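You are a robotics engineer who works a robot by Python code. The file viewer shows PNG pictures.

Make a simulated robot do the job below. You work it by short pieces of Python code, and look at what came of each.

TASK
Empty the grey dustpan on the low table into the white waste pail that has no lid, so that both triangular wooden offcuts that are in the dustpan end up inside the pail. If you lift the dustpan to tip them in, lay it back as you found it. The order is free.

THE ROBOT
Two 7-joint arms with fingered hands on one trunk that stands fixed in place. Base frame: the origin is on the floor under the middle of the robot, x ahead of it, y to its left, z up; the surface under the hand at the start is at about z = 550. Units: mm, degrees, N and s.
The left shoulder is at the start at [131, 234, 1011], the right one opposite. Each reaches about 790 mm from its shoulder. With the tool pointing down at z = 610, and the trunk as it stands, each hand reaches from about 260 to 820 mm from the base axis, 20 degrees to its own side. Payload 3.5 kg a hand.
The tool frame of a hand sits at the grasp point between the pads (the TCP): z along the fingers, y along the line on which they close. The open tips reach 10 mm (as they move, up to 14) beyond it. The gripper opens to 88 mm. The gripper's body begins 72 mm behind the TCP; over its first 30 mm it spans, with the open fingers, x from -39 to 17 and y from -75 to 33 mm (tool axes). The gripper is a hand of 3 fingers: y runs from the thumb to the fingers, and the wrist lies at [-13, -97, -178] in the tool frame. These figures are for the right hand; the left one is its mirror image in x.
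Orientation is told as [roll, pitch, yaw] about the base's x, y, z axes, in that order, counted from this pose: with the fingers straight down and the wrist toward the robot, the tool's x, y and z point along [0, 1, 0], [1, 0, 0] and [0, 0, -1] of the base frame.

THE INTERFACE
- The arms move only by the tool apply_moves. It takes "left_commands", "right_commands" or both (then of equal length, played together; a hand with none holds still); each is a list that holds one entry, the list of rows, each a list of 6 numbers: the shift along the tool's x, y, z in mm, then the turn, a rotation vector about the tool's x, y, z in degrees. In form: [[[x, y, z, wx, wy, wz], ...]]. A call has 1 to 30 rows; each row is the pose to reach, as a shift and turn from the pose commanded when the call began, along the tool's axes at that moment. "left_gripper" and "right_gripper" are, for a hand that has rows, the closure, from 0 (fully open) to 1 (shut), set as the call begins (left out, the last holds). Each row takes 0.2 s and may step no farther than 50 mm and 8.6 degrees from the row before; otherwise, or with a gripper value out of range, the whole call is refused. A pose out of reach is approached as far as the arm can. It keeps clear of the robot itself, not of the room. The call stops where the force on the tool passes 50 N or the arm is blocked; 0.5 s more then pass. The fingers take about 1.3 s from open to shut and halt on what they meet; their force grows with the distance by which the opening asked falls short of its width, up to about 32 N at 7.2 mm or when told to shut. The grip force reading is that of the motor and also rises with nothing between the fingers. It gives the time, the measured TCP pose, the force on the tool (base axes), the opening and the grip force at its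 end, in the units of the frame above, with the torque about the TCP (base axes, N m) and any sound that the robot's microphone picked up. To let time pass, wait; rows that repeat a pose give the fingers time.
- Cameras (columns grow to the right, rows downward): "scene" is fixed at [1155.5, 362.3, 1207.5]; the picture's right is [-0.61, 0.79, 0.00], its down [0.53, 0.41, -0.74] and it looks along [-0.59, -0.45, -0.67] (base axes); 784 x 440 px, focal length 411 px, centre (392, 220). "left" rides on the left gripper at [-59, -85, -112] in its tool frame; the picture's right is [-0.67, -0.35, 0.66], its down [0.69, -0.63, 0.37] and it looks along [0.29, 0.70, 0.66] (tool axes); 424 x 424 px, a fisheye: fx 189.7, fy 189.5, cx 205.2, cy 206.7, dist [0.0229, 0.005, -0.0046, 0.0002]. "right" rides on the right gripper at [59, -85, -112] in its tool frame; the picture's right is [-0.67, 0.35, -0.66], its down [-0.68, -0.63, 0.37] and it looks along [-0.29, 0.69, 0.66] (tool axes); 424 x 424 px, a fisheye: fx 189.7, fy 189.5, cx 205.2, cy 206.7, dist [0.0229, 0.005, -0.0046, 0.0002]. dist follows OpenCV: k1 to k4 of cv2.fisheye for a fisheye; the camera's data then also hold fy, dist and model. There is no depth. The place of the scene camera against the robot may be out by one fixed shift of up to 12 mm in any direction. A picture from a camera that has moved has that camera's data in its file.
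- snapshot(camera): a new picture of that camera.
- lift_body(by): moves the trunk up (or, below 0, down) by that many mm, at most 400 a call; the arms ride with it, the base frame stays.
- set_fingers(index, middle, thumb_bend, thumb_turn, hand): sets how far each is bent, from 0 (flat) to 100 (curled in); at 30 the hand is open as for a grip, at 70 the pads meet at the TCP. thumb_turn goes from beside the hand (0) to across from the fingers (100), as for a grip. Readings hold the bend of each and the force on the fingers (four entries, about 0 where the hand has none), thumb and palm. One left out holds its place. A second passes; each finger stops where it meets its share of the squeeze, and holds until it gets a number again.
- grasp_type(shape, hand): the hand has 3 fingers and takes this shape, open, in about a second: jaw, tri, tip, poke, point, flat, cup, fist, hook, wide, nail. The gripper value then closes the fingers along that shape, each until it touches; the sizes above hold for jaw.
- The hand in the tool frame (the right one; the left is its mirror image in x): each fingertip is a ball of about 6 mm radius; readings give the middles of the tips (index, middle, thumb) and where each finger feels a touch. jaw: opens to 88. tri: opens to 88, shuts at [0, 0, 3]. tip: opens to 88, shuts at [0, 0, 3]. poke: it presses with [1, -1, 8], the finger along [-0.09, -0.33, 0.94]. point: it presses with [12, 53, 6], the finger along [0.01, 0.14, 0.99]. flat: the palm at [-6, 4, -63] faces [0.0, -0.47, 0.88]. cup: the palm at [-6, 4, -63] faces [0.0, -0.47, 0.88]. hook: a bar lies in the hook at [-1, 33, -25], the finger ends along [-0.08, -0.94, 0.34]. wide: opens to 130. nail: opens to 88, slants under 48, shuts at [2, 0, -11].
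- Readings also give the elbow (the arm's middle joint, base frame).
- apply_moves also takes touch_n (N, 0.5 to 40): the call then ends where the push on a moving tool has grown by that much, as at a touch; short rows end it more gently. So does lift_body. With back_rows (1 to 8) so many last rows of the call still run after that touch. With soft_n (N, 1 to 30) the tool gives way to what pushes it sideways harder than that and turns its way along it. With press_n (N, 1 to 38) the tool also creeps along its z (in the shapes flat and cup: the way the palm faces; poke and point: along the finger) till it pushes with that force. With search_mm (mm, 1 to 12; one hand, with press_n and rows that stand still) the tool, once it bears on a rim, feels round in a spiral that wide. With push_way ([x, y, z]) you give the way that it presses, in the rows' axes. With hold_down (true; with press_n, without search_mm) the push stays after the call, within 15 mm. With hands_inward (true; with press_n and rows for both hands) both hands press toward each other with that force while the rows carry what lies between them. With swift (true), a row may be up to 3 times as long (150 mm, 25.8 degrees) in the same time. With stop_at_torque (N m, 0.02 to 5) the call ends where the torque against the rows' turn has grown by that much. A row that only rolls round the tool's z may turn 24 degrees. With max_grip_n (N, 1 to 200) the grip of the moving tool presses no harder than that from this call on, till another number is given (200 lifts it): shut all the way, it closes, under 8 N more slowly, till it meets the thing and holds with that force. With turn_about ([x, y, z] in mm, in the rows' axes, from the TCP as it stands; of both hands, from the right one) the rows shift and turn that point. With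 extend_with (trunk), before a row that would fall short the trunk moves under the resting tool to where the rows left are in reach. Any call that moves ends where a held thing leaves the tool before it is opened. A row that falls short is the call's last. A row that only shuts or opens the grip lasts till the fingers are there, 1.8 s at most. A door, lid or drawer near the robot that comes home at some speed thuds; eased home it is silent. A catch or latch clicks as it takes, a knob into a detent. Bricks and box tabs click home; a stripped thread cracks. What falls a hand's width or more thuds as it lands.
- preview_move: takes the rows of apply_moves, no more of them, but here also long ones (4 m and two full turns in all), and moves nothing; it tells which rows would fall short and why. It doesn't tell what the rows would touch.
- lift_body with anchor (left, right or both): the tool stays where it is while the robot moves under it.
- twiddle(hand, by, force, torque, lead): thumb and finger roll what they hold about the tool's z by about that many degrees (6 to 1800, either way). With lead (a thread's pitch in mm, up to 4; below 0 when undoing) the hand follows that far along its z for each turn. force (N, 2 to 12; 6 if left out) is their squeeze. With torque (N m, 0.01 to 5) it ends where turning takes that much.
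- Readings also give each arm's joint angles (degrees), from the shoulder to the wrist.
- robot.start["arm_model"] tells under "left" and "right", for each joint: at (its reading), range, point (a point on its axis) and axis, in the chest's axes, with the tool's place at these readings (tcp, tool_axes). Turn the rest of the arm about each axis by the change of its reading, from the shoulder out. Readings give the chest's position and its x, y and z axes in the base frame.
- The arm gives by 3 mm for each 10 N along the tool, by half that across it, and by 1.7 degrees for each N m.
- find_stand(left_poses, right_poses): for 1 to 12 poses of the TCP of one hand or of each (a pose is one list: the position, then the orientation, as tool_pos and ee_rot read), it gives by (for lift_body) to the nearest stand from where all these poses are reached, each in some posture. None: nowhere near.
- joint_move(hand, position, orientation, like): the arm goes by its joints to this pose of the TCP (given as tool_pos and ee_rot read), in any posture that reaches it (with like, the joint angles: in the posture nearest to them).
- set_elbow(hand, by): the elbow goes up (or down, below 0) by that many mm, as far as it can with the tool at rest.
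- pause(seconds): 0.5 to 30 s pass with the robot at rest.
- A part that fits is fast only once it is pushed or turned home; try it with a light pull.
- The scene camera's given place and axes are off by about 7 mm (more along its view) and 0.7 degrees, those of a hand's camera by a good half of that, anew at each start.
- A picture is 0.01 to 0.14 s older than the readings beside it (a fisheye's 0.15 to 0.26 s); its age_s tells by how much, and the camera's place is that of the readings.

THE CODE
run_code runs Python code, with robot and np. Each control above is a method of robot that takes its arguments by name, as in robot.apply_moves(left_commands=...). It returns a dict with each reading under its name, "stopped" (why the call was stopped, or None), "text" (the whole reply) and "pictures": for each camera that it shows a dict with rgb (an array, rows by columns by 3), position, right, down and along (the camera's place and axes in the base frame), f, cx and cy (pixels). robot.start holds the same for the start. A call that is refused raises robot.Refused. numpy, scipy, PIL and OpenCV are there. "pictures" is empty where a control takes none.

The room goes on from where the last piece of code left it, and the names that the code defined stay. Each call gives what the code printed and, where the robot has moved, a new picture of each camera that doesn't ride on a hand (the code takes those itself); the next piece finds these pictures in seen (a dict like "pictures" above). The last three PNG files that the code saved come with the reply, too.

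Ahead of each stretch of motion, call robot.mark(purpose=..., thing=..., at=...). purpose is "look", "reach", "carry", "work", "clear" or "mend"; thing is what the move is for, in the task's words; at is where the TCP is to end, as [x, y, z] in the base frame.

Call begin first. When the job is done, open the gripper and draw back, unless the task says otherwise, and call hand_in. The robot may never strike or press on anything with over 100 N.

Request:
begin()

```text
The code runs in /workdir/runs/start0.
time_s: 0.0
left_tool_pos: [506.1, 40.7, 833.1]
left_ee_rot: [0.0, 0.1, 0.1]
left_wrist_force: [0.1, -0.2, 0.3]
left_torque: [-0.03, 0.01, 0.0]
left_grip_width: 87.7
left_grip_force: 0.1
left_shape: jaw
left_bend: [30.0, 30.0, 30.0, 97.0]
left_finger forces: [0.0, 0.0, 0.0, 0.1, 0.1, 0.0]
left_fingertips: [[-4.7, 49.2, 1.4], [9.4, 49.4, 2.6], [-0.1, -50.0, 0.8]]
left_joint angles: [97.5, 46.8, -68.3, 123.7, 92.4, -119.1, 135.0]
left_elbow: [414.8, 339.6, 1003.2]
right_tool_pos: [454.5, -328.8, 809.4]
right_ee_rot: [0.0, -0.1, 0.0]
right_wrist_force: [0.3, -0.6, 0.8]
right_torque: [0.02, 0.0, -0.01]
right_grip_width: 87.6
right_grip_force: 0.0
right_shape: jaw
right_bend: [30.0, 30.0, 30.0, 97.0]
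right_finger forces: [0.0, 0.0, 0.0, 0.0, 0.0, 0.0]
right_fingertips: [[5.5, 48.9, 1.3], [-8.9, 50.1, 3.4], [0.1, -49.5, 1.8]]
right_joint angles: [1.7, 97.9, 12.3, 137.4, 78.2, -70.0, 80.5]
right_elbow: [145.2, -540.3, 1032.3]
trunk travel left (down, up): [-100.0, 355.0]
chest position: [72.0, -1.1, 1008.9]
chest axes: [[0.9449, 0.0005, -0.3274], [-0.0002, 1.0, 0.0011], [0.3274, -0.001, 0.9449]]
at 0 s; pictures: scene
```

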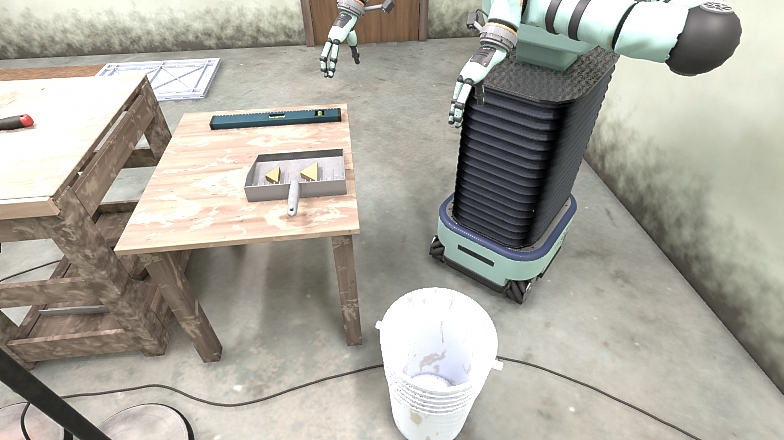

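```python
from PIL import Image
import json
print(robot.start.keys())
print(robot.start['arm_model'])
P={}
for c in ['scene','left','right']:
    r=robot.snapshot(camera=c)
    p=r['pictures'][c]
    P[c]=p
    print(c,{k:v for k,v in p.items() if k!='rgb'})
im=Image.fromarray(P['scene']['rgb']); im.crop((200,110,400,260)).resize((1400,1050),Image.LANCZOS).save('a.png')
Image.fromarray(P['left']['rgb']).resize((1060,1060),Image.LANCZOS).save('b.png')
Image.fromarray(P['right']['rgb']).resize((1060,1060),Image.LANCZOS).save('c.png')
```

```text
dict_keys(['stopped', 'text', 'time_s', 'left_tool_pos', 'left_ee_rot', 'left_wrist_force', 'left_torque', 'left_grip_width', 'left_grip_force', 'left_shape', 'left_bend', 'left_finger forces', 'left_fingertips', 'left_joint angles', 'left_elbow', 'right_tool_pos', 'right_ee_rot', 'right_wrist_force', 'right_torque', 'right_grip_width', 'right_grip_force', 'right_shape', 'right_bend', 'right_finger forces', 'right_fingertips', 'right_joint angles', 'right_elbow', 'trunk travel left (down, up)', 'chest position', 'chest axes', 'pictures', 'arm_model'])
{'left': {'at': [97.49, 46.84, -68.3, 123.69, 92.4, -119.14, 134.97], 'range': [[-66.0, 170.0], [-23.0, 147.0], [-147.0, 147.0], [2.0, 144.0], [-164.0, 164.0], [-164.0, 164.0], [-172.0, 172.0]], 'point': [[35.7, 174.1, 0.0], [55.4, 234.9, 21.5], [133.1, 274.5, 44.8], [326.3, 341.2, 104.0], [340.8, 246.8, 112.9], [313.7, 54.3, 112.9], [359.5, 54.2, 82.4]], 'axis': [[0.0009, -0.9556, -0.2945], [-0.1343, -0.292, 0.947], [-0.8607, -0.4392, -0.2574], [0.3063, -0.043, -0.951], [0.1391, 0.9903, 0.0001], [-0.7563, 0.6114, -0.2331], [-0.8318, 0.0007, 0.555]], 'slides': [False, False, False, False, False, False, False], 'tcp': [463.9, 41.4, -22.9], 'tool_axes': [[-0.0003, 1.0, -0.0017], [0.9439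, 0.0008, 0.3303], [0.3303, -0.0015, -0.9439]]}, 'right': {'at': [1.69, 97.87, 12.35, 137.41, 78.15, -69.98, 80.51], 'range': [[-66.0, 170.0], [-23.0, 147.0], [-147.0, 147.0], [2.0, 144.0], [-164.0, 164.0], [-164.0, 164.0], [-172.0, 172.0]], 'point': [[35.6, -171.9, 0.4], [36.1, -239.3, 0.5], [36.5, -328.8, 12.9], [65.3, -536.4, 49.0], [145.7, -486.0, 62.7], [272.7, -339.3, 74.9], [318.4, -339.4, 44.4]], 'axis': [[-0.0016, -0.955, 0.2965], [-0.9994, -0.0084, -0.0323], [0.0039, -0.9904, 0.138], [-0.2462, 0.1328, 0.9601], [0.6531, 0.7546, 0.0631], [0.8898, -0.1435, 0.4332], [0.8319, -0.002, -0.5549]], 'slides': [False, False, False, False, False, False, False], 'tcp': [422.9, -327.0, -60.9], 'tool_axes': [[0.0015, 1.0, -0.0014], [0.9438, -0.0009, 0.3305], [0.3305, -0.0018, -0.9438]]}}
scene {'position': array([1155.5,  362.3, 1207.5]), 'right': array([-0.6123,  0.7906,  0.    ]), 'down': array([ 0.5318,  0.4118, -0.74  ]), 'along': array([-0.5851, -0.4531, -0.6726]), 'f': 410.7, 'cx': 392.0, 'cy': 220.0, 'age_s': 0.04}
left {'position': array([420.2, -20.3, 944.6]), 'right': array([-0.3497, -0.6705, -0.6543]), 'down': array([-0.6296,  0.6854, -0.3659]), 'along': array([ 0.6937,  0.284 , -0.6619]), 'f': 189.7, 'cx': 205.2, 'cy': 206.7, 'fy': 189.5, 'dist': array([ 0.0229,  0.005 , -0.0046,  0.0002]), 'model': 'fisheye', 'age_s': 0.191}
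right {'position': array([ 369.3, -270.5,  922. ]), 'right': array([ 0.3478, -0.6704,  0.6554]), 'down': array([-0.631 , -0.6844, -0.3652]), 'along': array([ 0.6935, -0.2865, -0.6611]), 'f': 189.7, 'cx': 205.2, 'cy': 206.7, 'fy': 189.5, 'dist': array([ 0.0229,  0.005 , -0.0046,  0.0002]), 'model': 'fisheye', 'age_s': 0.183}
at 0 s; pictures: a.png, b.png, c.png
```

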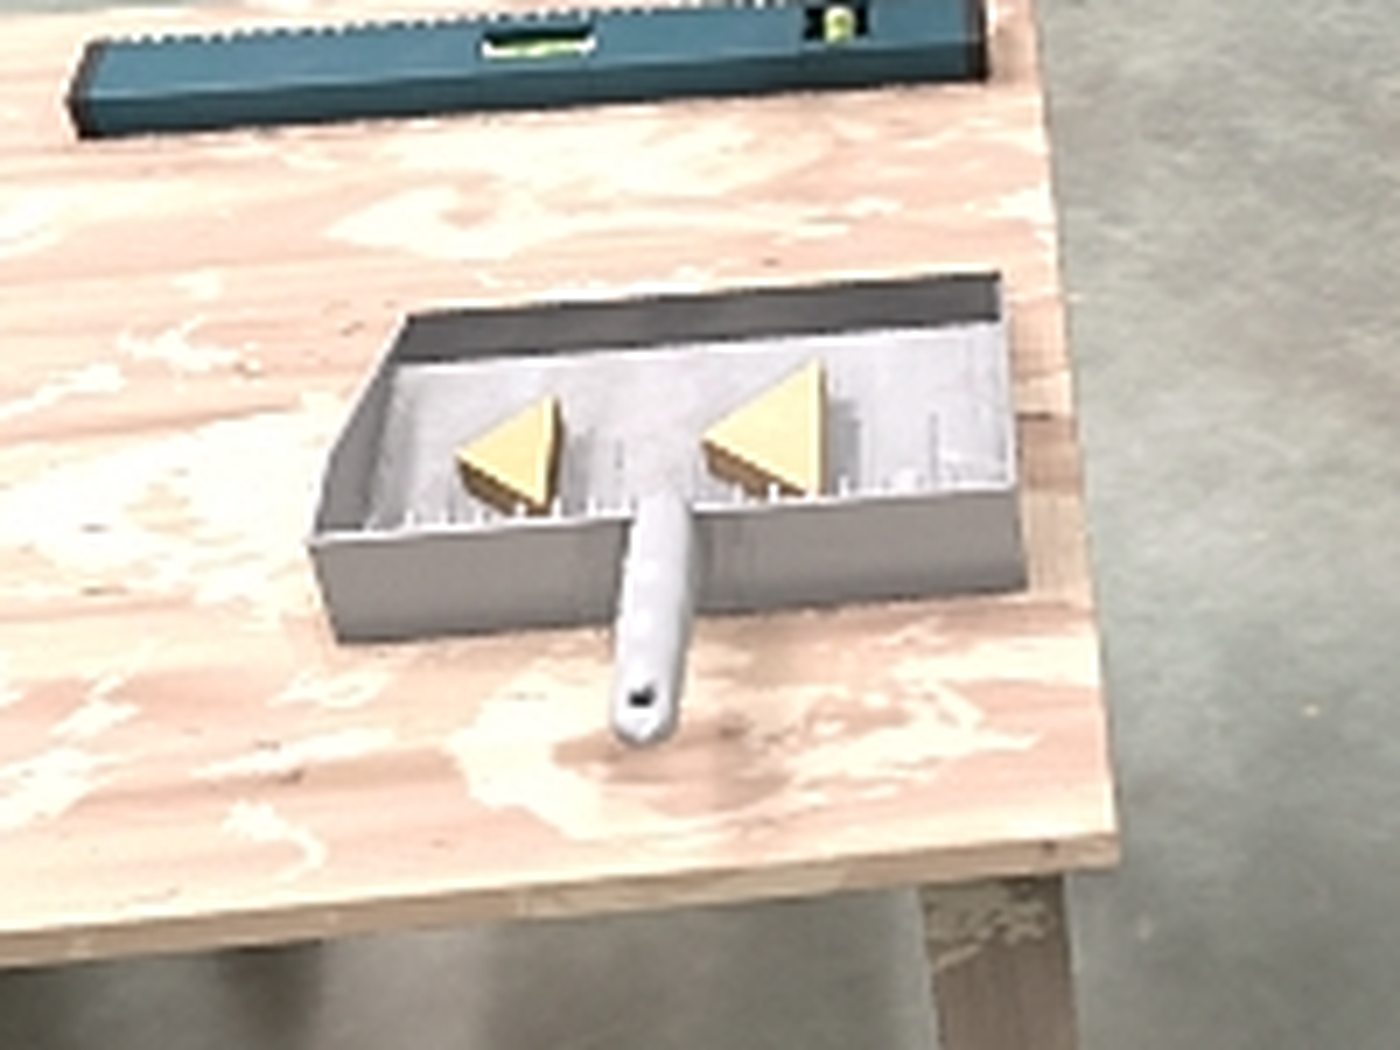

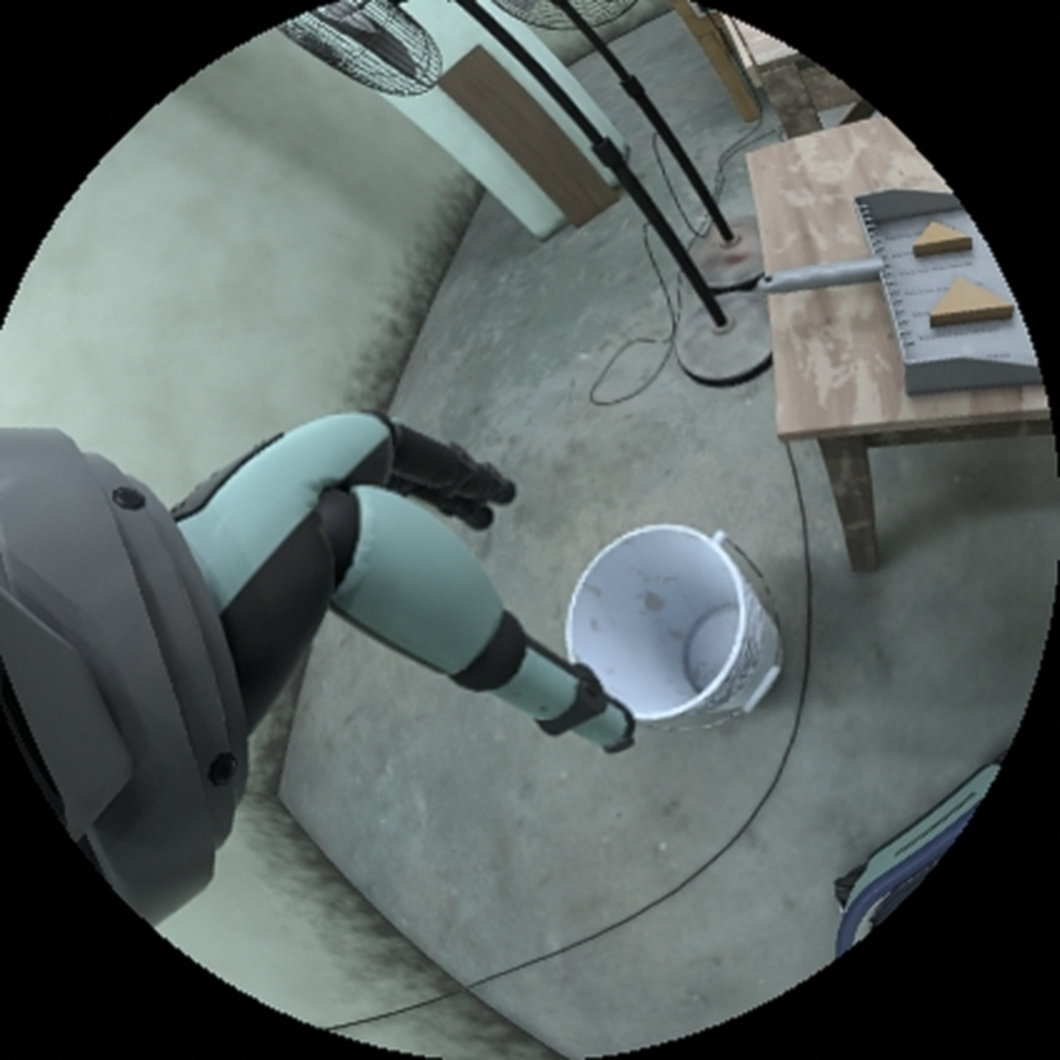

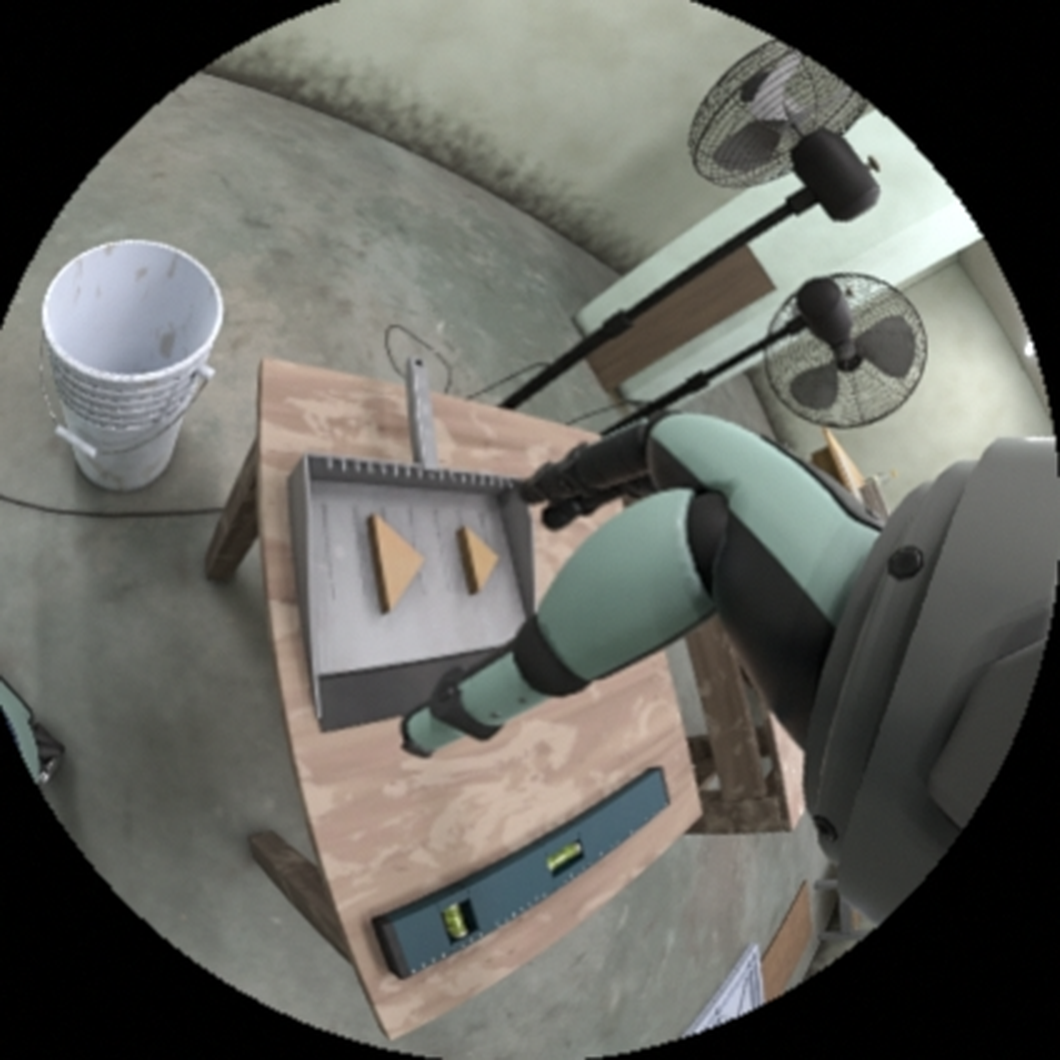

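```python
import cv2
from PIL import ImageDraw
from scipy.spatial.transform import Rotation as Rot
from scipy.optimize import least_squares
np.set_printoptions(precision=1,suppress=True,linewidth=150)
def ray(p,u,v):
    if p.get('model')=='fisheye':
        K=np.array([[p['f'],0,p['cx']],[0,p['fy'],p['cy']],[0,0,1.]])
        x=(u-p['cx'])/p['f']; y=(v-p['cy'])/p['fy']; td=np.hypot(x,y); k=p['dist']; t=td
        for _ in range(20):
            f=t*(1+k[0]*t**2+k[1]*t**4+k[2]*t**6+k[3]*t**8)-td
            df=1+3*k[0]*t**2+5*k[1]*t**4+7*k[2]*t**6+9*k[3]*t**8
            t-=f/df
        d=np.array([np.sin(t)*x/td,np.sin(t)*y/td,np.cos(t)])
    else:
        d=np.array([(u-p['cx'])/p['f'],(v-p['cy'])/p['f'],1.])
    w=d[0]*p['right']+d[1]*p['down']+d[2]*p['along']
    return np.array(p['position'],float),w/np.linalg.norm(w)
def proj(p,X):
    d=np.array(X,float)-p['position']; c=np.array([d@p['right'],d@p['down'],d@p['along']])
    if p.get('model')=='fisheye':
        r=np.hypot(c[0],c[1]); t=np.arctan2(r,c[2]); k=p['dist']
        td=t*(1+k[0]*t**2+k[1]*t**4+k[2]*t**6+k[3]*t**8)
        return np.array([p['cx']+p['f']*td*c[0]/r,p['cy']+p['fy']*td*c[1]/r])
    return np.array([p['cx']+p['f']*c[0]/c[2],p['cy']+p['f']*c[1]/c[2]])
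def onz(p,u,v,z):
    o,d=ray(p,u,v); return o+d*(z-o[2])/d[2]
def tri(obs):
    A=np.zeros((3,3));b=np.zeros(3)
    rs=[ray(p,u,v) for p,u,v in obs]
    for o,d in rs:
        M=np.eye(3)-np.outer(d,d);A+=M;b+=M@o
    X=np.linalg.solve(A,b)
    return X,[round(float(np.linalg.norm(np.cross(X-o,d))),1) for o,d in rs]
def crop(p,box,s,name,pts=None,grid=10):
    im=Image.fromarray(p['rgb']).crop(box).resize(((box[2]-box[0])*s,(box[3]-box[1])*s),Image.BICUBIC)
    d=ImageDraw.Draw(im)
    if grid:
        for u in range((box[0]//grid+1)*grid,box[2],grid):
            x=(u-box[0]+.5)*s; d.line([x,0,x,8],fill='red'); d.text((x+2,8),str(u),fill='red')
        for v in range((box[1]//grid+1)*grid,box[3],grid):
            y=(v-box[1]+.5)*s; d.line([0,y,8,y],fill='red'); d.text((10,y-4),str(v),fill='red')
    if pts is not None:
        for X in pts:
            u,v=proj(p,X); x=(u-box[0]+.5)*s;y=(v-box[1]+.5)*s
            d.ellipse([x-3,y-3,x+3,y+3],outline='red')
    im.save(name)
crop(P['scene'],(230,135,370,255),9,'a.png')
crop(P['left'],(290,50,424,190),9,'b.png')
crop(P['right'],(95,130,235,305),8,'c.png')
```

```text
at 0 s; pictures: a.png, b.png, c.png
```

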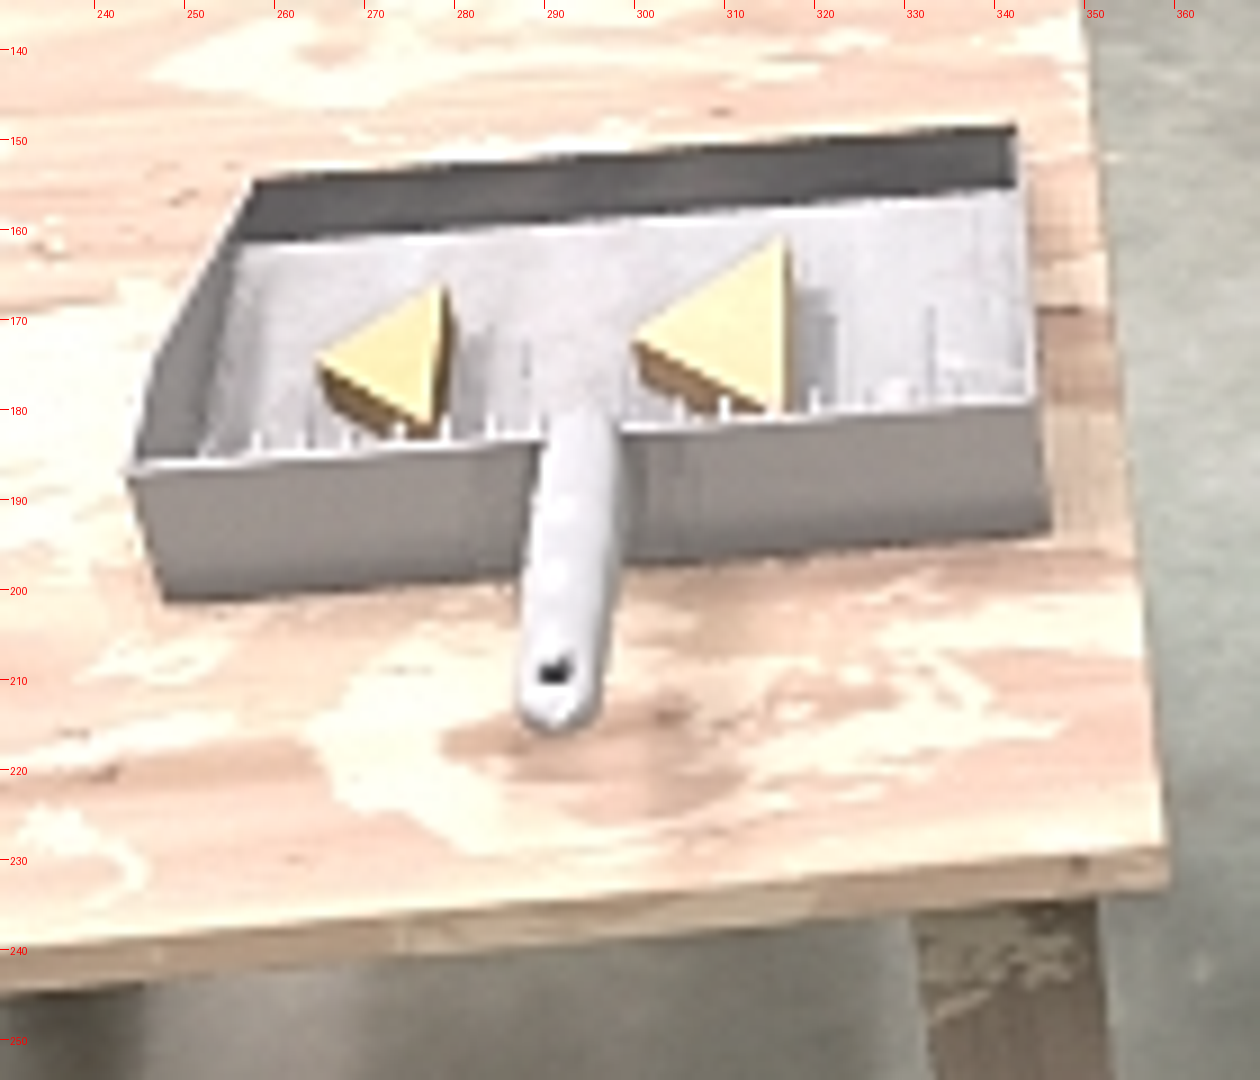

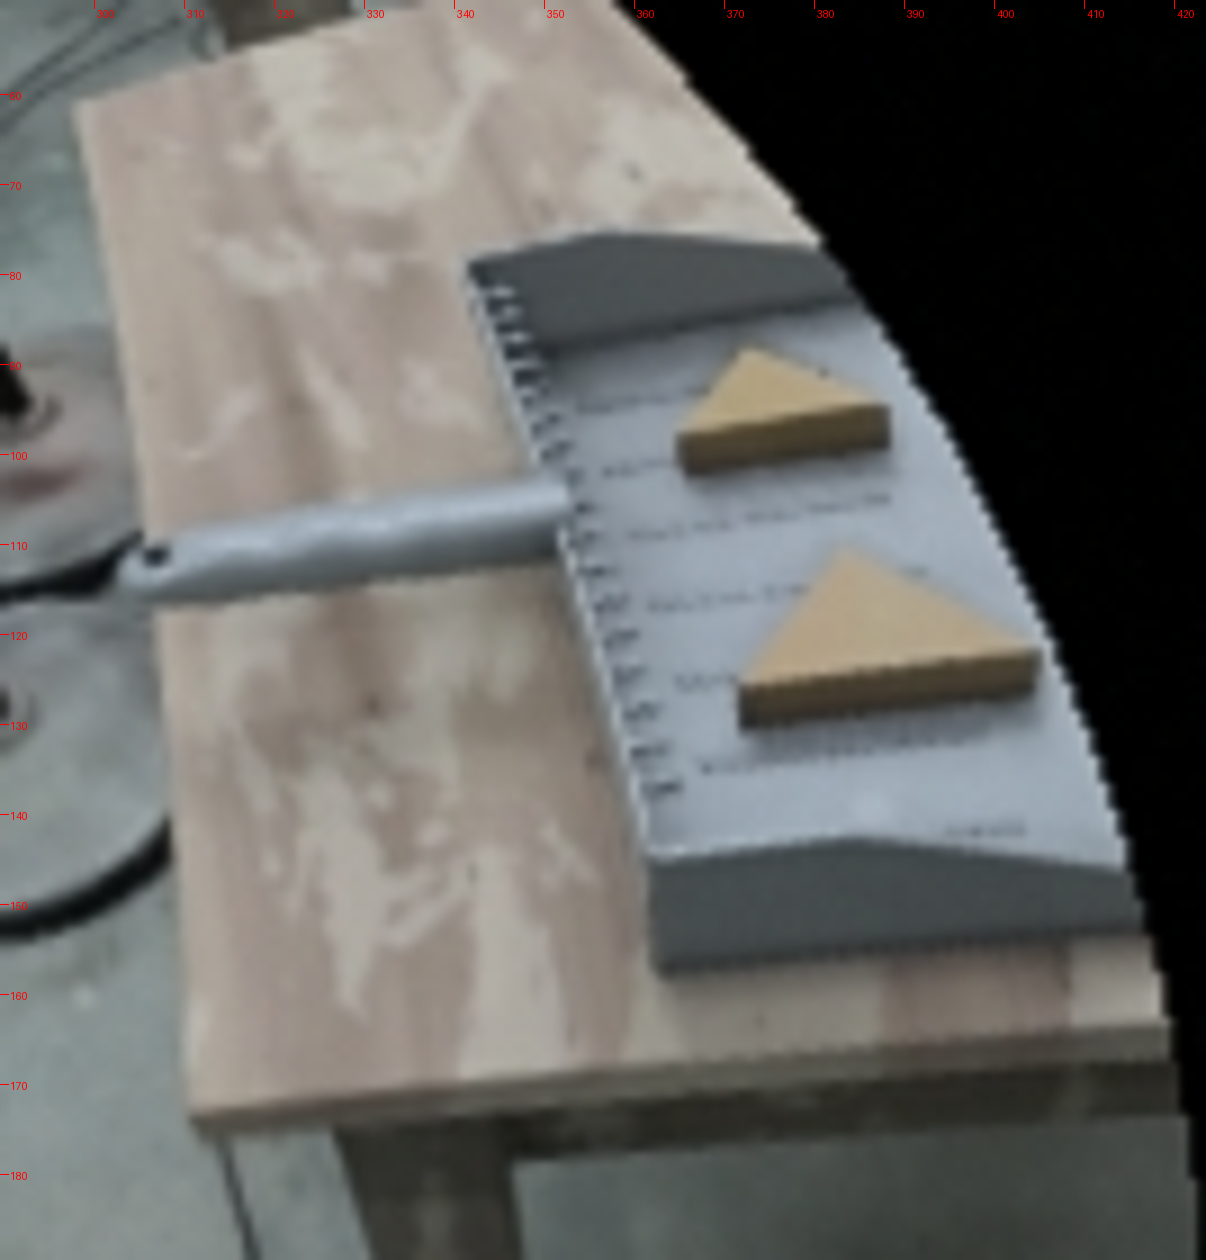

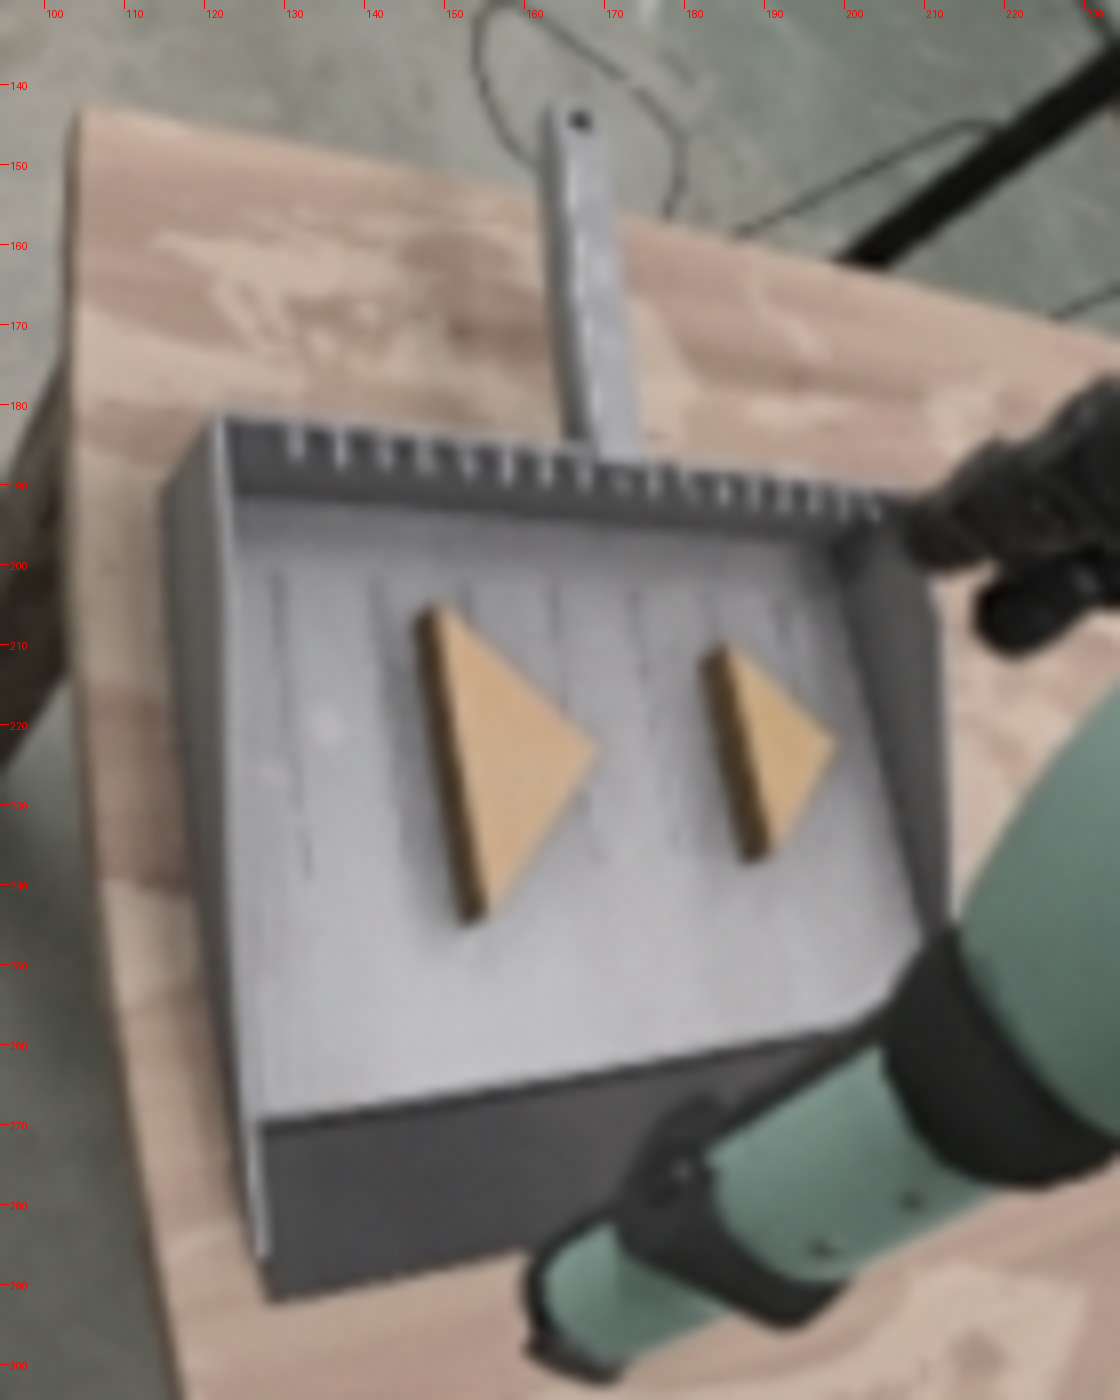

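```python
S=lambda x,y:(P['scene'],230+x/9-.5,135+y/9-.5)
L=lambda x,y:(P['left'],290+x/9-.5,50+y/9-.5)
R=lambda x,y:(P['right'],95+x/8-.5,130+y/8-.5)
F={
'hole':[S(555,669),L(155,556),R(580,121)],
'table near corner':[S(1166,846),L(190,1108),R(80,108)],
'back top near':[S(1033,399),L(648,855),R(218,415)],
'back bot near':[S(1052,532),L(660,975),R(160,492)],
'back top far':[S(126,469),L(466,262)],
'lip near':[S(1017,124),R(270,1304)],
'big apex':[S(632,342),L(848,546),R(602,748)],
'big back':[S(781,413),L(738,686),R(440,600)],
'big front':[S(783,235),L(1040,648),R(490,916)],
'small apex':[S(315,360),L(752,345),R(838,743)],
'small back':[S(432,428),L(678,435),R(727,642)],
'small front':[S(442,284),L(889,402),R(773,853)],
'handle root top':[S(583,410),L(560,490),R(615,460)],
}
for k,o in F.items():
    print(k,tri(o), tri(o[1:]) if len(o)==3 else '')
for k,o in {'lip far':S(254,180),'lip near':S(1017,124),'back bot far':S(164,604),'back bot near':S(1052,532),'corner':S(1166,846)}.items(): print(k,onz(*o,550))
for u,v in [(115,249),(185,113),(347,104)]: print(onz(P['scene'],u,v,550))
crop(P['scene'],(360,275,520,440),7,'a.png')
crop(P['left'],(215,195,325,305),9,'b.png')
crop(P['right'],(5,85,105,205),9,'c.png')
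```

```text
hole (array([ 746.6, -233.3,  616.7]), [2.1, 3.5, 3.6]) (array([ 736.8, -230.7,  624.9]), [0.9, 0.9])
table near corner (array([ 656.3, -121.6,  556.5]), [2.7, 4.7, 3.2]) (array([ 648.4, -123. ,  568.2]), [0.2, 0.2])
back top near (array([ 583. , -228.3,  605.4]), [1.2, 2.0, 1.7]) (array([ 580. , -227.3,  610.2]), [0.0, 0.0])
back bot near (array([ 582.1, -227.4,  559.8]), [1.8, 3.2, 2.2]) (array([ 577.8, -226.2,  567.9]), [0.3, 0.3])
back top far (array([ 751.9, -403.7,  600. ]), [0.1, 0.1]) 
lip near (array([ 436.1, -375. ,  560.6]), [1.0, 1.0]) 
big apex (array([ 607.5, -365.5,  579. ]), [2.3, 4.8, 3.6]) (array([ 599.6, -358.7,  591.2]), [1.4, 1.4])
big back (array([ 606.9, -303.8,  579.9]), [2.1, 3.2, 3.0]) (array([ 601.2, -300. ,  588.1]), [0.9, 0.9])
big front (array([ 545.4, -364.9,  581.1]), [2.2, 2.4, 2.7]) (array([ 541.5, -360.1,  588.2]), [0.2, 0.2])
small apex (array([ 670.6, -428.8,  579.4]), [2.1, 4.5, 3.8]) (array([ 660.4, -419.5,  591.3]), [1.2, 1.2])
small back (array([ 670.3, -379.8,  578.1]), [1.9, 4.1, 3.3]) (array([ 661.2, -373.1,  589.1]), [0.6, 0.6])
small front (array([ 622.9, -428.2,  579.1]), [2.7, 4.0, 4.0]) (array([ 614.2, -418.6,  590.6]), [0.5, 0.5])
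handle root top (array([ 664.7, -313.8,  609.5]), [2.8, 2.7, 4.0]) (array([ 657.1, -309.1,  617.2]), [0.7, 0.7])
lip far [ 598.6 -559.2  550. ]
lip near [ 424.4 -388.3  550. ]
back bot far [ 750.6 -408.1  550. ]
back bot near [ 575.6 -234.5  550. ]
corner [ 653.7 -123.2  550. ]
[1033.4 -506.   550. ]
[ 586.8 -951.7  550. ]
[ 207.8 -568.1  550. ]
at 0 s; pictures: a.png, b.png, c.png
```

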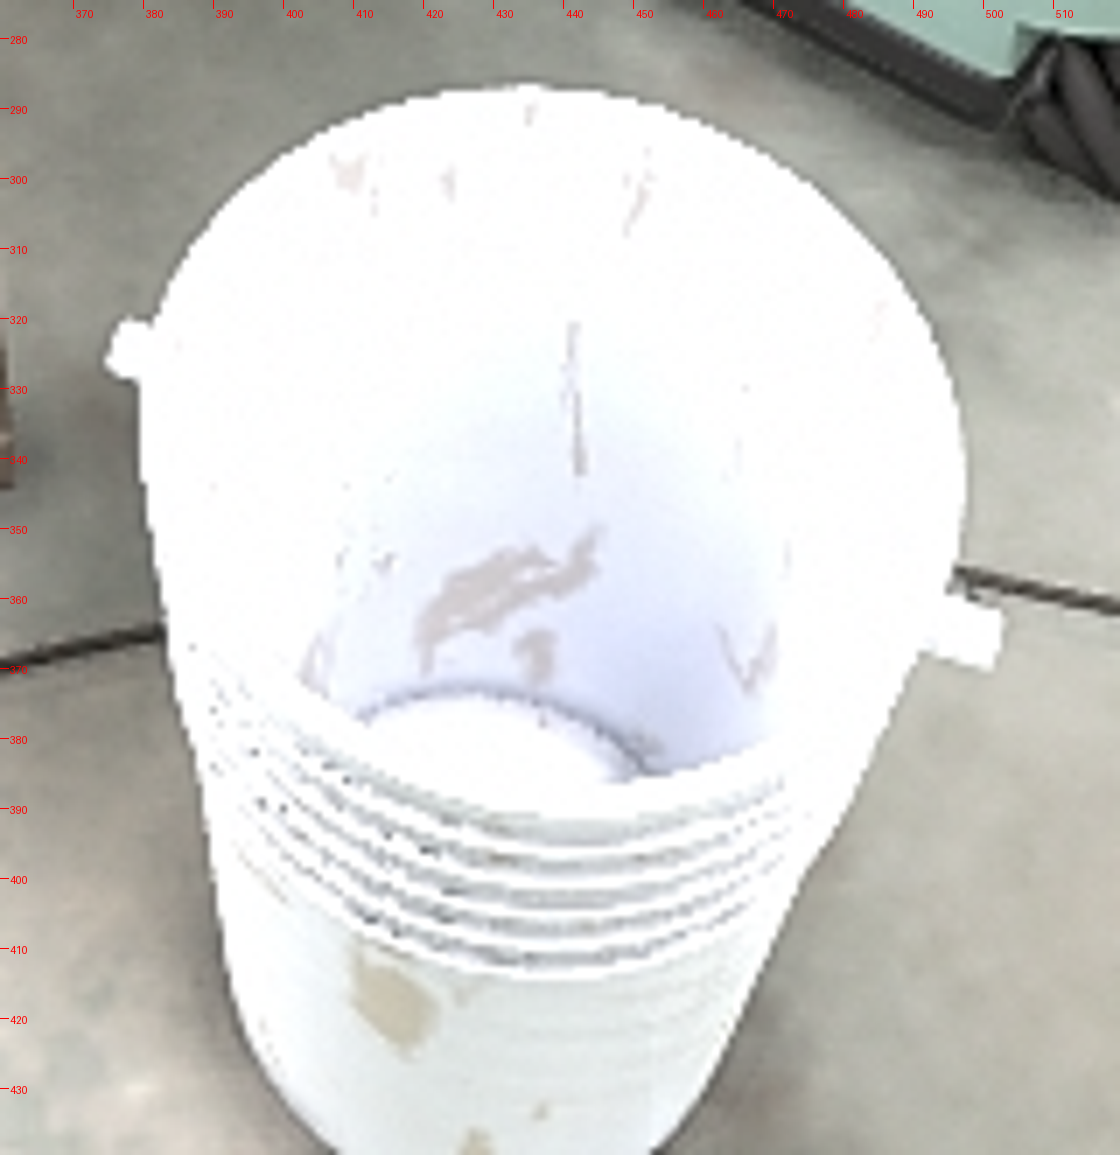

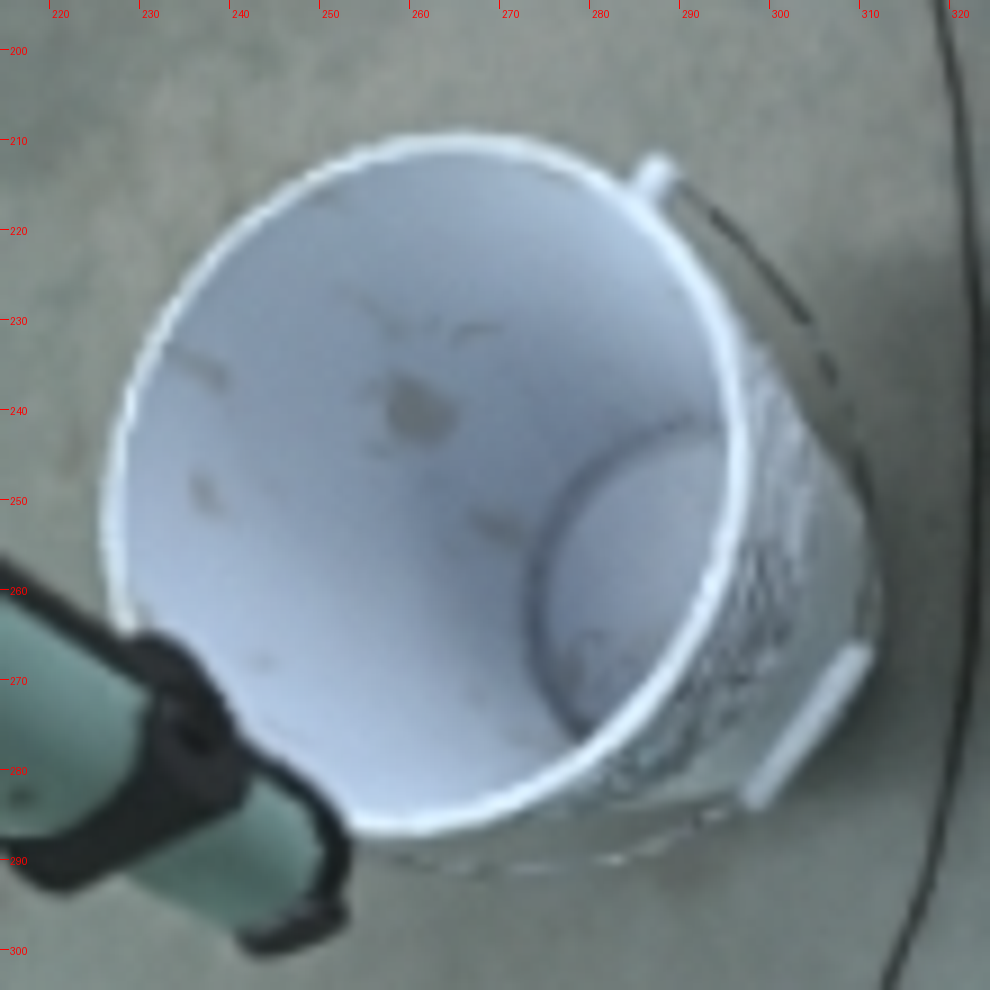

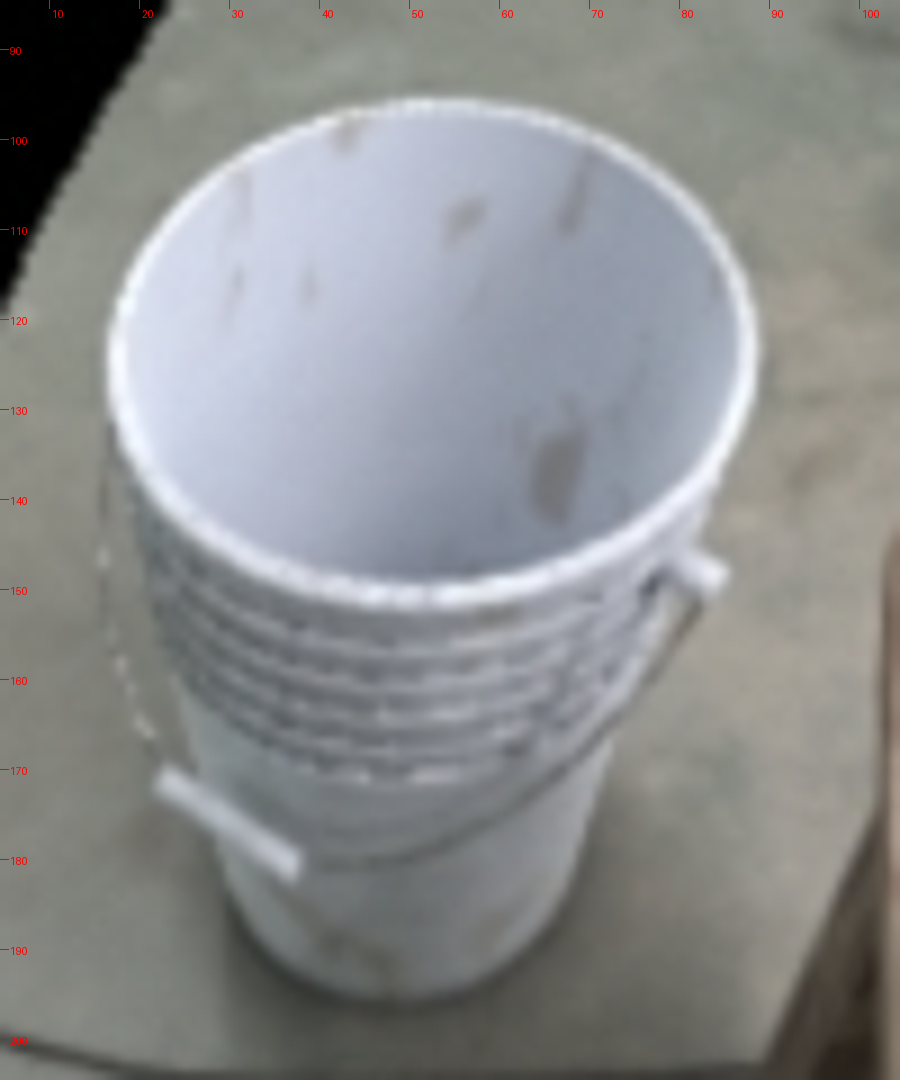

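```python
S2=lambda x,y:(P['scene'],360+x/7-.5,275+y/7-.5)
L2=lambda x,y:(P['left'],215+x/9-.5,195+y/9-.5)
R2=lambda x,y:(P['right'],5+x/9-.5,85+y/9-.5)
rim=[S2(*a) for a in [(530,86),(300,148),(190,255),(750,150),(900,280),(966,470),(600,818),(400,775),(760,785)]]+\
[L2(*a) for a in [(460,130),(300,175),(160,315),(100,520),(600,170),(730,310),(750,460),(705,640),(560,785),(400,838)]]+\
[R2(*a) for a in [(440,98),(240,152),(107,350),(170,520),(410,608),(620,558),(760,345),(650,170)]]
def res(q):
    return [np.hypot(*(onz(*o,q[2])[:2]-q[:2]))-q[3] for o in rim]
s=least_squares(res,[600,150,400,140]); print(s.x,np.array(s.fun))
for a,b in [(0,19),(9,27)]:
    s=least_squares(lambda q:res(q)[a:b],[600,150,400,140]); print(s.x)
```

```text
[687.6 127.2 396.1 132.1] [-0.5 -3.6 -4.2 -0.6  1.9  2.7  2.1 -0.7  3.3  3.1 -0.8 -5.6 -8.5  4.3  7.9  4.9  4.2 -1.6 -3.8  6.   2.9 -1.9 -3.  -4.7 -3.9 -0.4  0.7]
[686.7 125.2 391.  133.1]
[675.2 113.6 419.2 125.5]
at 0 s; pictures: none, as the robot has not moved
```

```python
R0=np.array([[0,1,0],[1,0,0],[0,0,-1.]]).T
def RM(rpy): return Rot.from_euler('xyz',rpy,degrees=True).as_matrix()@R0
def RPY(M): return Rot.from_matrix(M@R0.T).as_euler('xyz',degrees=True)
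def fs(poses,hand='right'):
    try:
        r=robot.find_stand(**{hand+'_poses':poses}); return r['text']
    except robot.Refused as e: return 'REF '+str(e)
print(fs([[592,-350,570,0,0,-46]]))
print(fs([[658,-416,570,0,0,-46]]))
for z in [520,470,430]:
  for pitch in [0,-15,-30]:
    for x,y in [(685,125),(655,100)]:
        print(z,pitch,x,y,fs([[x,y,z,0,pitch,33]]))
```

```text
by: -100.0
by: -100.0
520 0 685 125 by: None
520 0 655 100 by: None
520 -15 685 125 by: None
520 -15 655 100 by: None
520 -30 685 125 by: None
520 -30 655 100 by: None
470 0 685 125 by: None
470 0 655 100 by: None
470 -15 685 125 by: None
470 -15 655 100 by: None
470 -30 685 125 by: None
470 -30 655 100 by: -100.0
430 0 685 125 by: None
430 0 655 100 by: None
430 -15 685 125 by: None
430 -15 655 100 by: None
430 -30 685 125 by: None
430 -30 655 100 by: -100.0
at 0 s; pictures: scene
```

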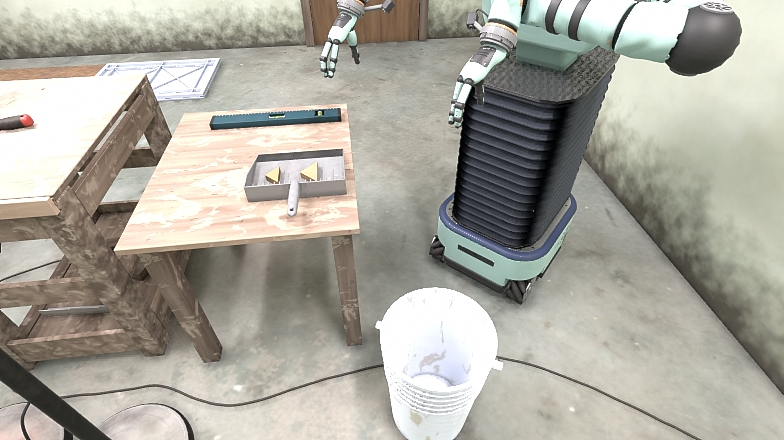

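```python
AM=robot.start['arm_model']
st=robot.start
def FK(q,hand='right',chest=None,full=False):
    m=AM[hand]; T=np.eye(4); pts=[]
    for i in range(7):
        a=np.array(m['axis'][i]);a/=np.linalg.norm(a);p=np.array(m['point'][i])
        pts.append((T@np.r_[p,1])[:3])
        Rr=Rot.from_rotvec(a*np.radians(q[i]-m['at'][i])).as_matrix()
        Ti=np.eye(4);Ti[:3,:3]=Rr;Ti[:3,3]=p-Rr@p
        T=T@Ti
    cp,ca=chest if chest is not None else (np.array(st['chest position']),np.array(st['chest axes']).T)
    pos=cp+ca@(T@np.r_[m['tcp'],1])[:3]; M=ca@T[:3,:3]@np.array(m['tool_axes']).T
    if full: return pos,M,[cp+ca@p for p in pts]
    return pos,M
print(FK(AM['right']['at'],full=True))
def rows_to(cur_p,cur_M,poses):
    out=[]
    for p,M in poses:
        out.append(list(cur_M.T@(np.array(p)-cur_p))+list(Rot.from_matrix(cur_M.T@M).as_rotvec(degrees=True)))
    return [[[float(x) for x in r] for r in out]]
cp=np.array(st['right_tool_pos']);cM=RM(st['right_ee_rot'])
for pose in [[592,-350,570,0,0,-46],[658,-416,570,0,0,-46],[592,-350,570,0,0,0],[592,-350,570,0,0,44],[592,-350,570,0,0,134]]:
    r=robot.preview_move(right_commands=rows_to(cp,cM,[(pose[:3],RM(pose[3:]))])); print(pose,r['text'])
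```

```text
(array([ 451.7, -327.8,  812.5]), array([[ 0.,  1.,  0.],
       [ 1., -0., -0.],
       [-0.,  0., -1.]]), [array([ 105.8, -173. ,  997.4]), array([ 106.3, -240.4,  997.3]), array([ 110.8, -329.9, 1008.8]), array([ 149.9, -537.5, 1033.2]), array([ 230.3, -487.1, 1019.9]), array([ 354.3, -340.3,  990. ]), array([ 387.5, -340.4,  946.2])])
[592, -350, 570, 0, 0, -46] every row is in reach
right fingertips at the last pose, as now bent (base frame): [[628.0, -382.0, 570.0], [618.0, -392.0, 569.0], [556.0, -314.0, 571.0]]
[658, -416, 570, 0, 0, -46] every row is in reach
right fingertips at the last pose, as now bent (base frame): [[694.0, -448.0, 570.0], [684.0, -459.0, 569.0], [622.0, -380.0, 571.0]]
[592, -350, 570, 0, 0, 0] every row is in reach
right fingertips at the last pose, as now bent (base frame): [[639.0, -345.0, 570.0], [640.0, -359.0, 569.0], [540.0, -350.0, 571.0]]
[592, -350, 570, 0, 0, 44] every row is in reach
right fingertips at the last pose, as now bent (base frame): [[622.0, -313.0, 570.0], [633.0, -322.0, 569.0], [554.0, -385.0, 571.0]]
[592, -350, 570, 0, 0, 134] right hand would fall short: row 1 (row 1: the arm is stretched; short by 27.0 mm and 12.0 degrees; the last pose is in reach with the trunk moved by -100.0 mm; with extend_with the robot looks for a place from which the rows are in reach)
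right fingertips at the last pose, as now bent (base frame): [[553.0, -318.0, 570.0], [562.0, -308.0, 569.0], [625.0, -386.0, 571.0]]
at 0 s; pictures: scene
```

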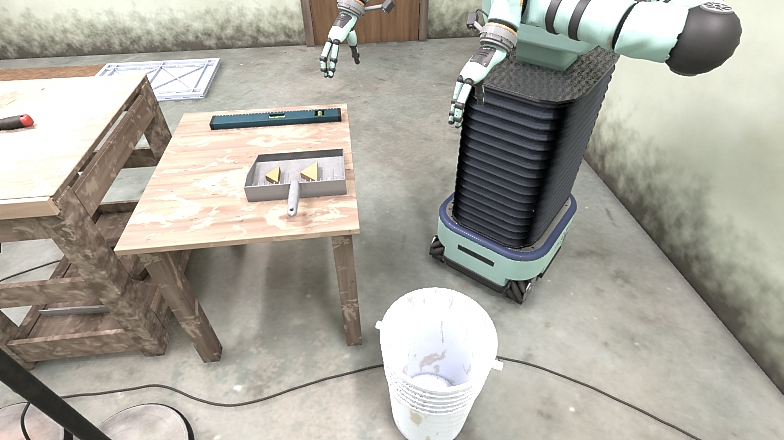

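```python
def pv(poses):
    r=robot.preview_move(right_commands=rows_to(cp,cM,[(p[:3],RM(p[3:])) for p in poses])); return r['text'].split('\n')[0]
for pose in [[660,100,470,0,-20,33],[660,100,470,0,-30,33],[660,100,430,0,-20,33],[660,100,430,0,-30,60],[660,100,470,0,-10,60],[660,100,470,0,-30,60],[685,125,470,0,-30,45],[685,125,470,0,-45,45],[660,100,550,0,-30,45]]:
    print(pose,pv([[592,-350,680,0,0,-46],[620,-100,650,0,-10,10],pose]))
for pose in [[660,100,470,0,-20,33],[660,100,470,0,-30,33],[660,100,430,0,-20,33],[660,100,430,0,-30,60],[660,100,470,0,-10,60],[660,100,470,0,-30,60],[685,125,470,0,-30,45],[685,125,470,0,-45,45],[660,100,550,0,-30,45]]:
    print(pose,fs([pose]))
```

```text
[660, 100, 470, 0, -20, 33] right hand would fall short: row 3 (row 3: the arm is stretched; short by 40.0 mm and 4.0 degrees; the last pose is in reach with the trunk moved by -50.0 mm; with extend_with the robot looks for a place from which the rows are in reach)
[660, 100, 470, 0, -30, 33] right hand would fall short: row 3 (row 3: the arm is stretched; short by 43.0 mm and 5.0 degrees; the last pose is in reach with the trunk moved by -100.0 mm; with extend_with the robot looks for a place from which the rows are in reach)
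[660, 100, 430, 0, -20, 33] right hand would fall short: row 3 (row 3: the arm is stretched; short by 70.0 mm and 6.0 degrees; the last pose is in reach with the trunk moved by -100.0 mm; with extend_with the robot looks for a place from which the rows are in reach)
[660, 100, 430, 0, -30, 60] right hand would fall short: row 3 (row 3: the arm is stretched; short by 86.0 mm and 16.0 degrees; the last pose is in reach with the trunk moved by -100.0 mm; with extend_with the robot looks for a place from which the rows are in reach)
[660, 100, 470, 0, -10, 60] right hand would fall short: row 3 (row 3: joint 3 at its end (1 is at the shoulder); short by 63.0 mm and 11.0 degrees; the last pose is in reach with the trunk moved by -100.0 mm; with extend_with the robot looks for a place from which the rows are in reach)
[660, 100, 470, 0, -30, 60] right hand would fall short: row 3 (row 3: the arm is stretched; short by 59.0 mm and 12.0 degrees; the last pose is in reach with the trunk moved by -100.0 mm; with extend_with the robot looks for a place from which the rows are in reach)
[685, 125, 470, 0, -30, 45] right hand would fall short: row 3 (row 3: the arm is stretched; short by 73.0 mm and 10.0 degrees; the last pose is in reach with the trunk moved by -100.0 mm; with extend_with the robot looks for a place from which the rows are in reach)
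[685, 125, 470, 0, -45, 45] right hand would fall short: row 3 (row 3: the arm is stretched; short by 82.0 mm and 13.0 degrees; the last pose is in reach with the trunk moved by -100.0 mm; with extend_with the robot looks for a place from which the rows are in reach)
[660, 100, 550, 0, -30, 45] every row is in reach
[660, 100, 470, 0, -20, 33] by: None
[660, 100, 470, 0, -30, 33] by: -100.0
[660, 100, 430, 0, -20, 33] by: -100.0
[660, 100, 430, 0, -30, 60] by: None
[660, 100, 470, 0, -10, 60] by: -100.0
[660, 100, 470, 0, -30, 60] by: -100.0
[685, 125, 470, 0, -30, 45] by: -100.0
[685, 125, 470, 0, -45, 45] by: None
[660, 100, 550, 0, -30, 45] by: -100.0
at 0 s; pictures: scene
```

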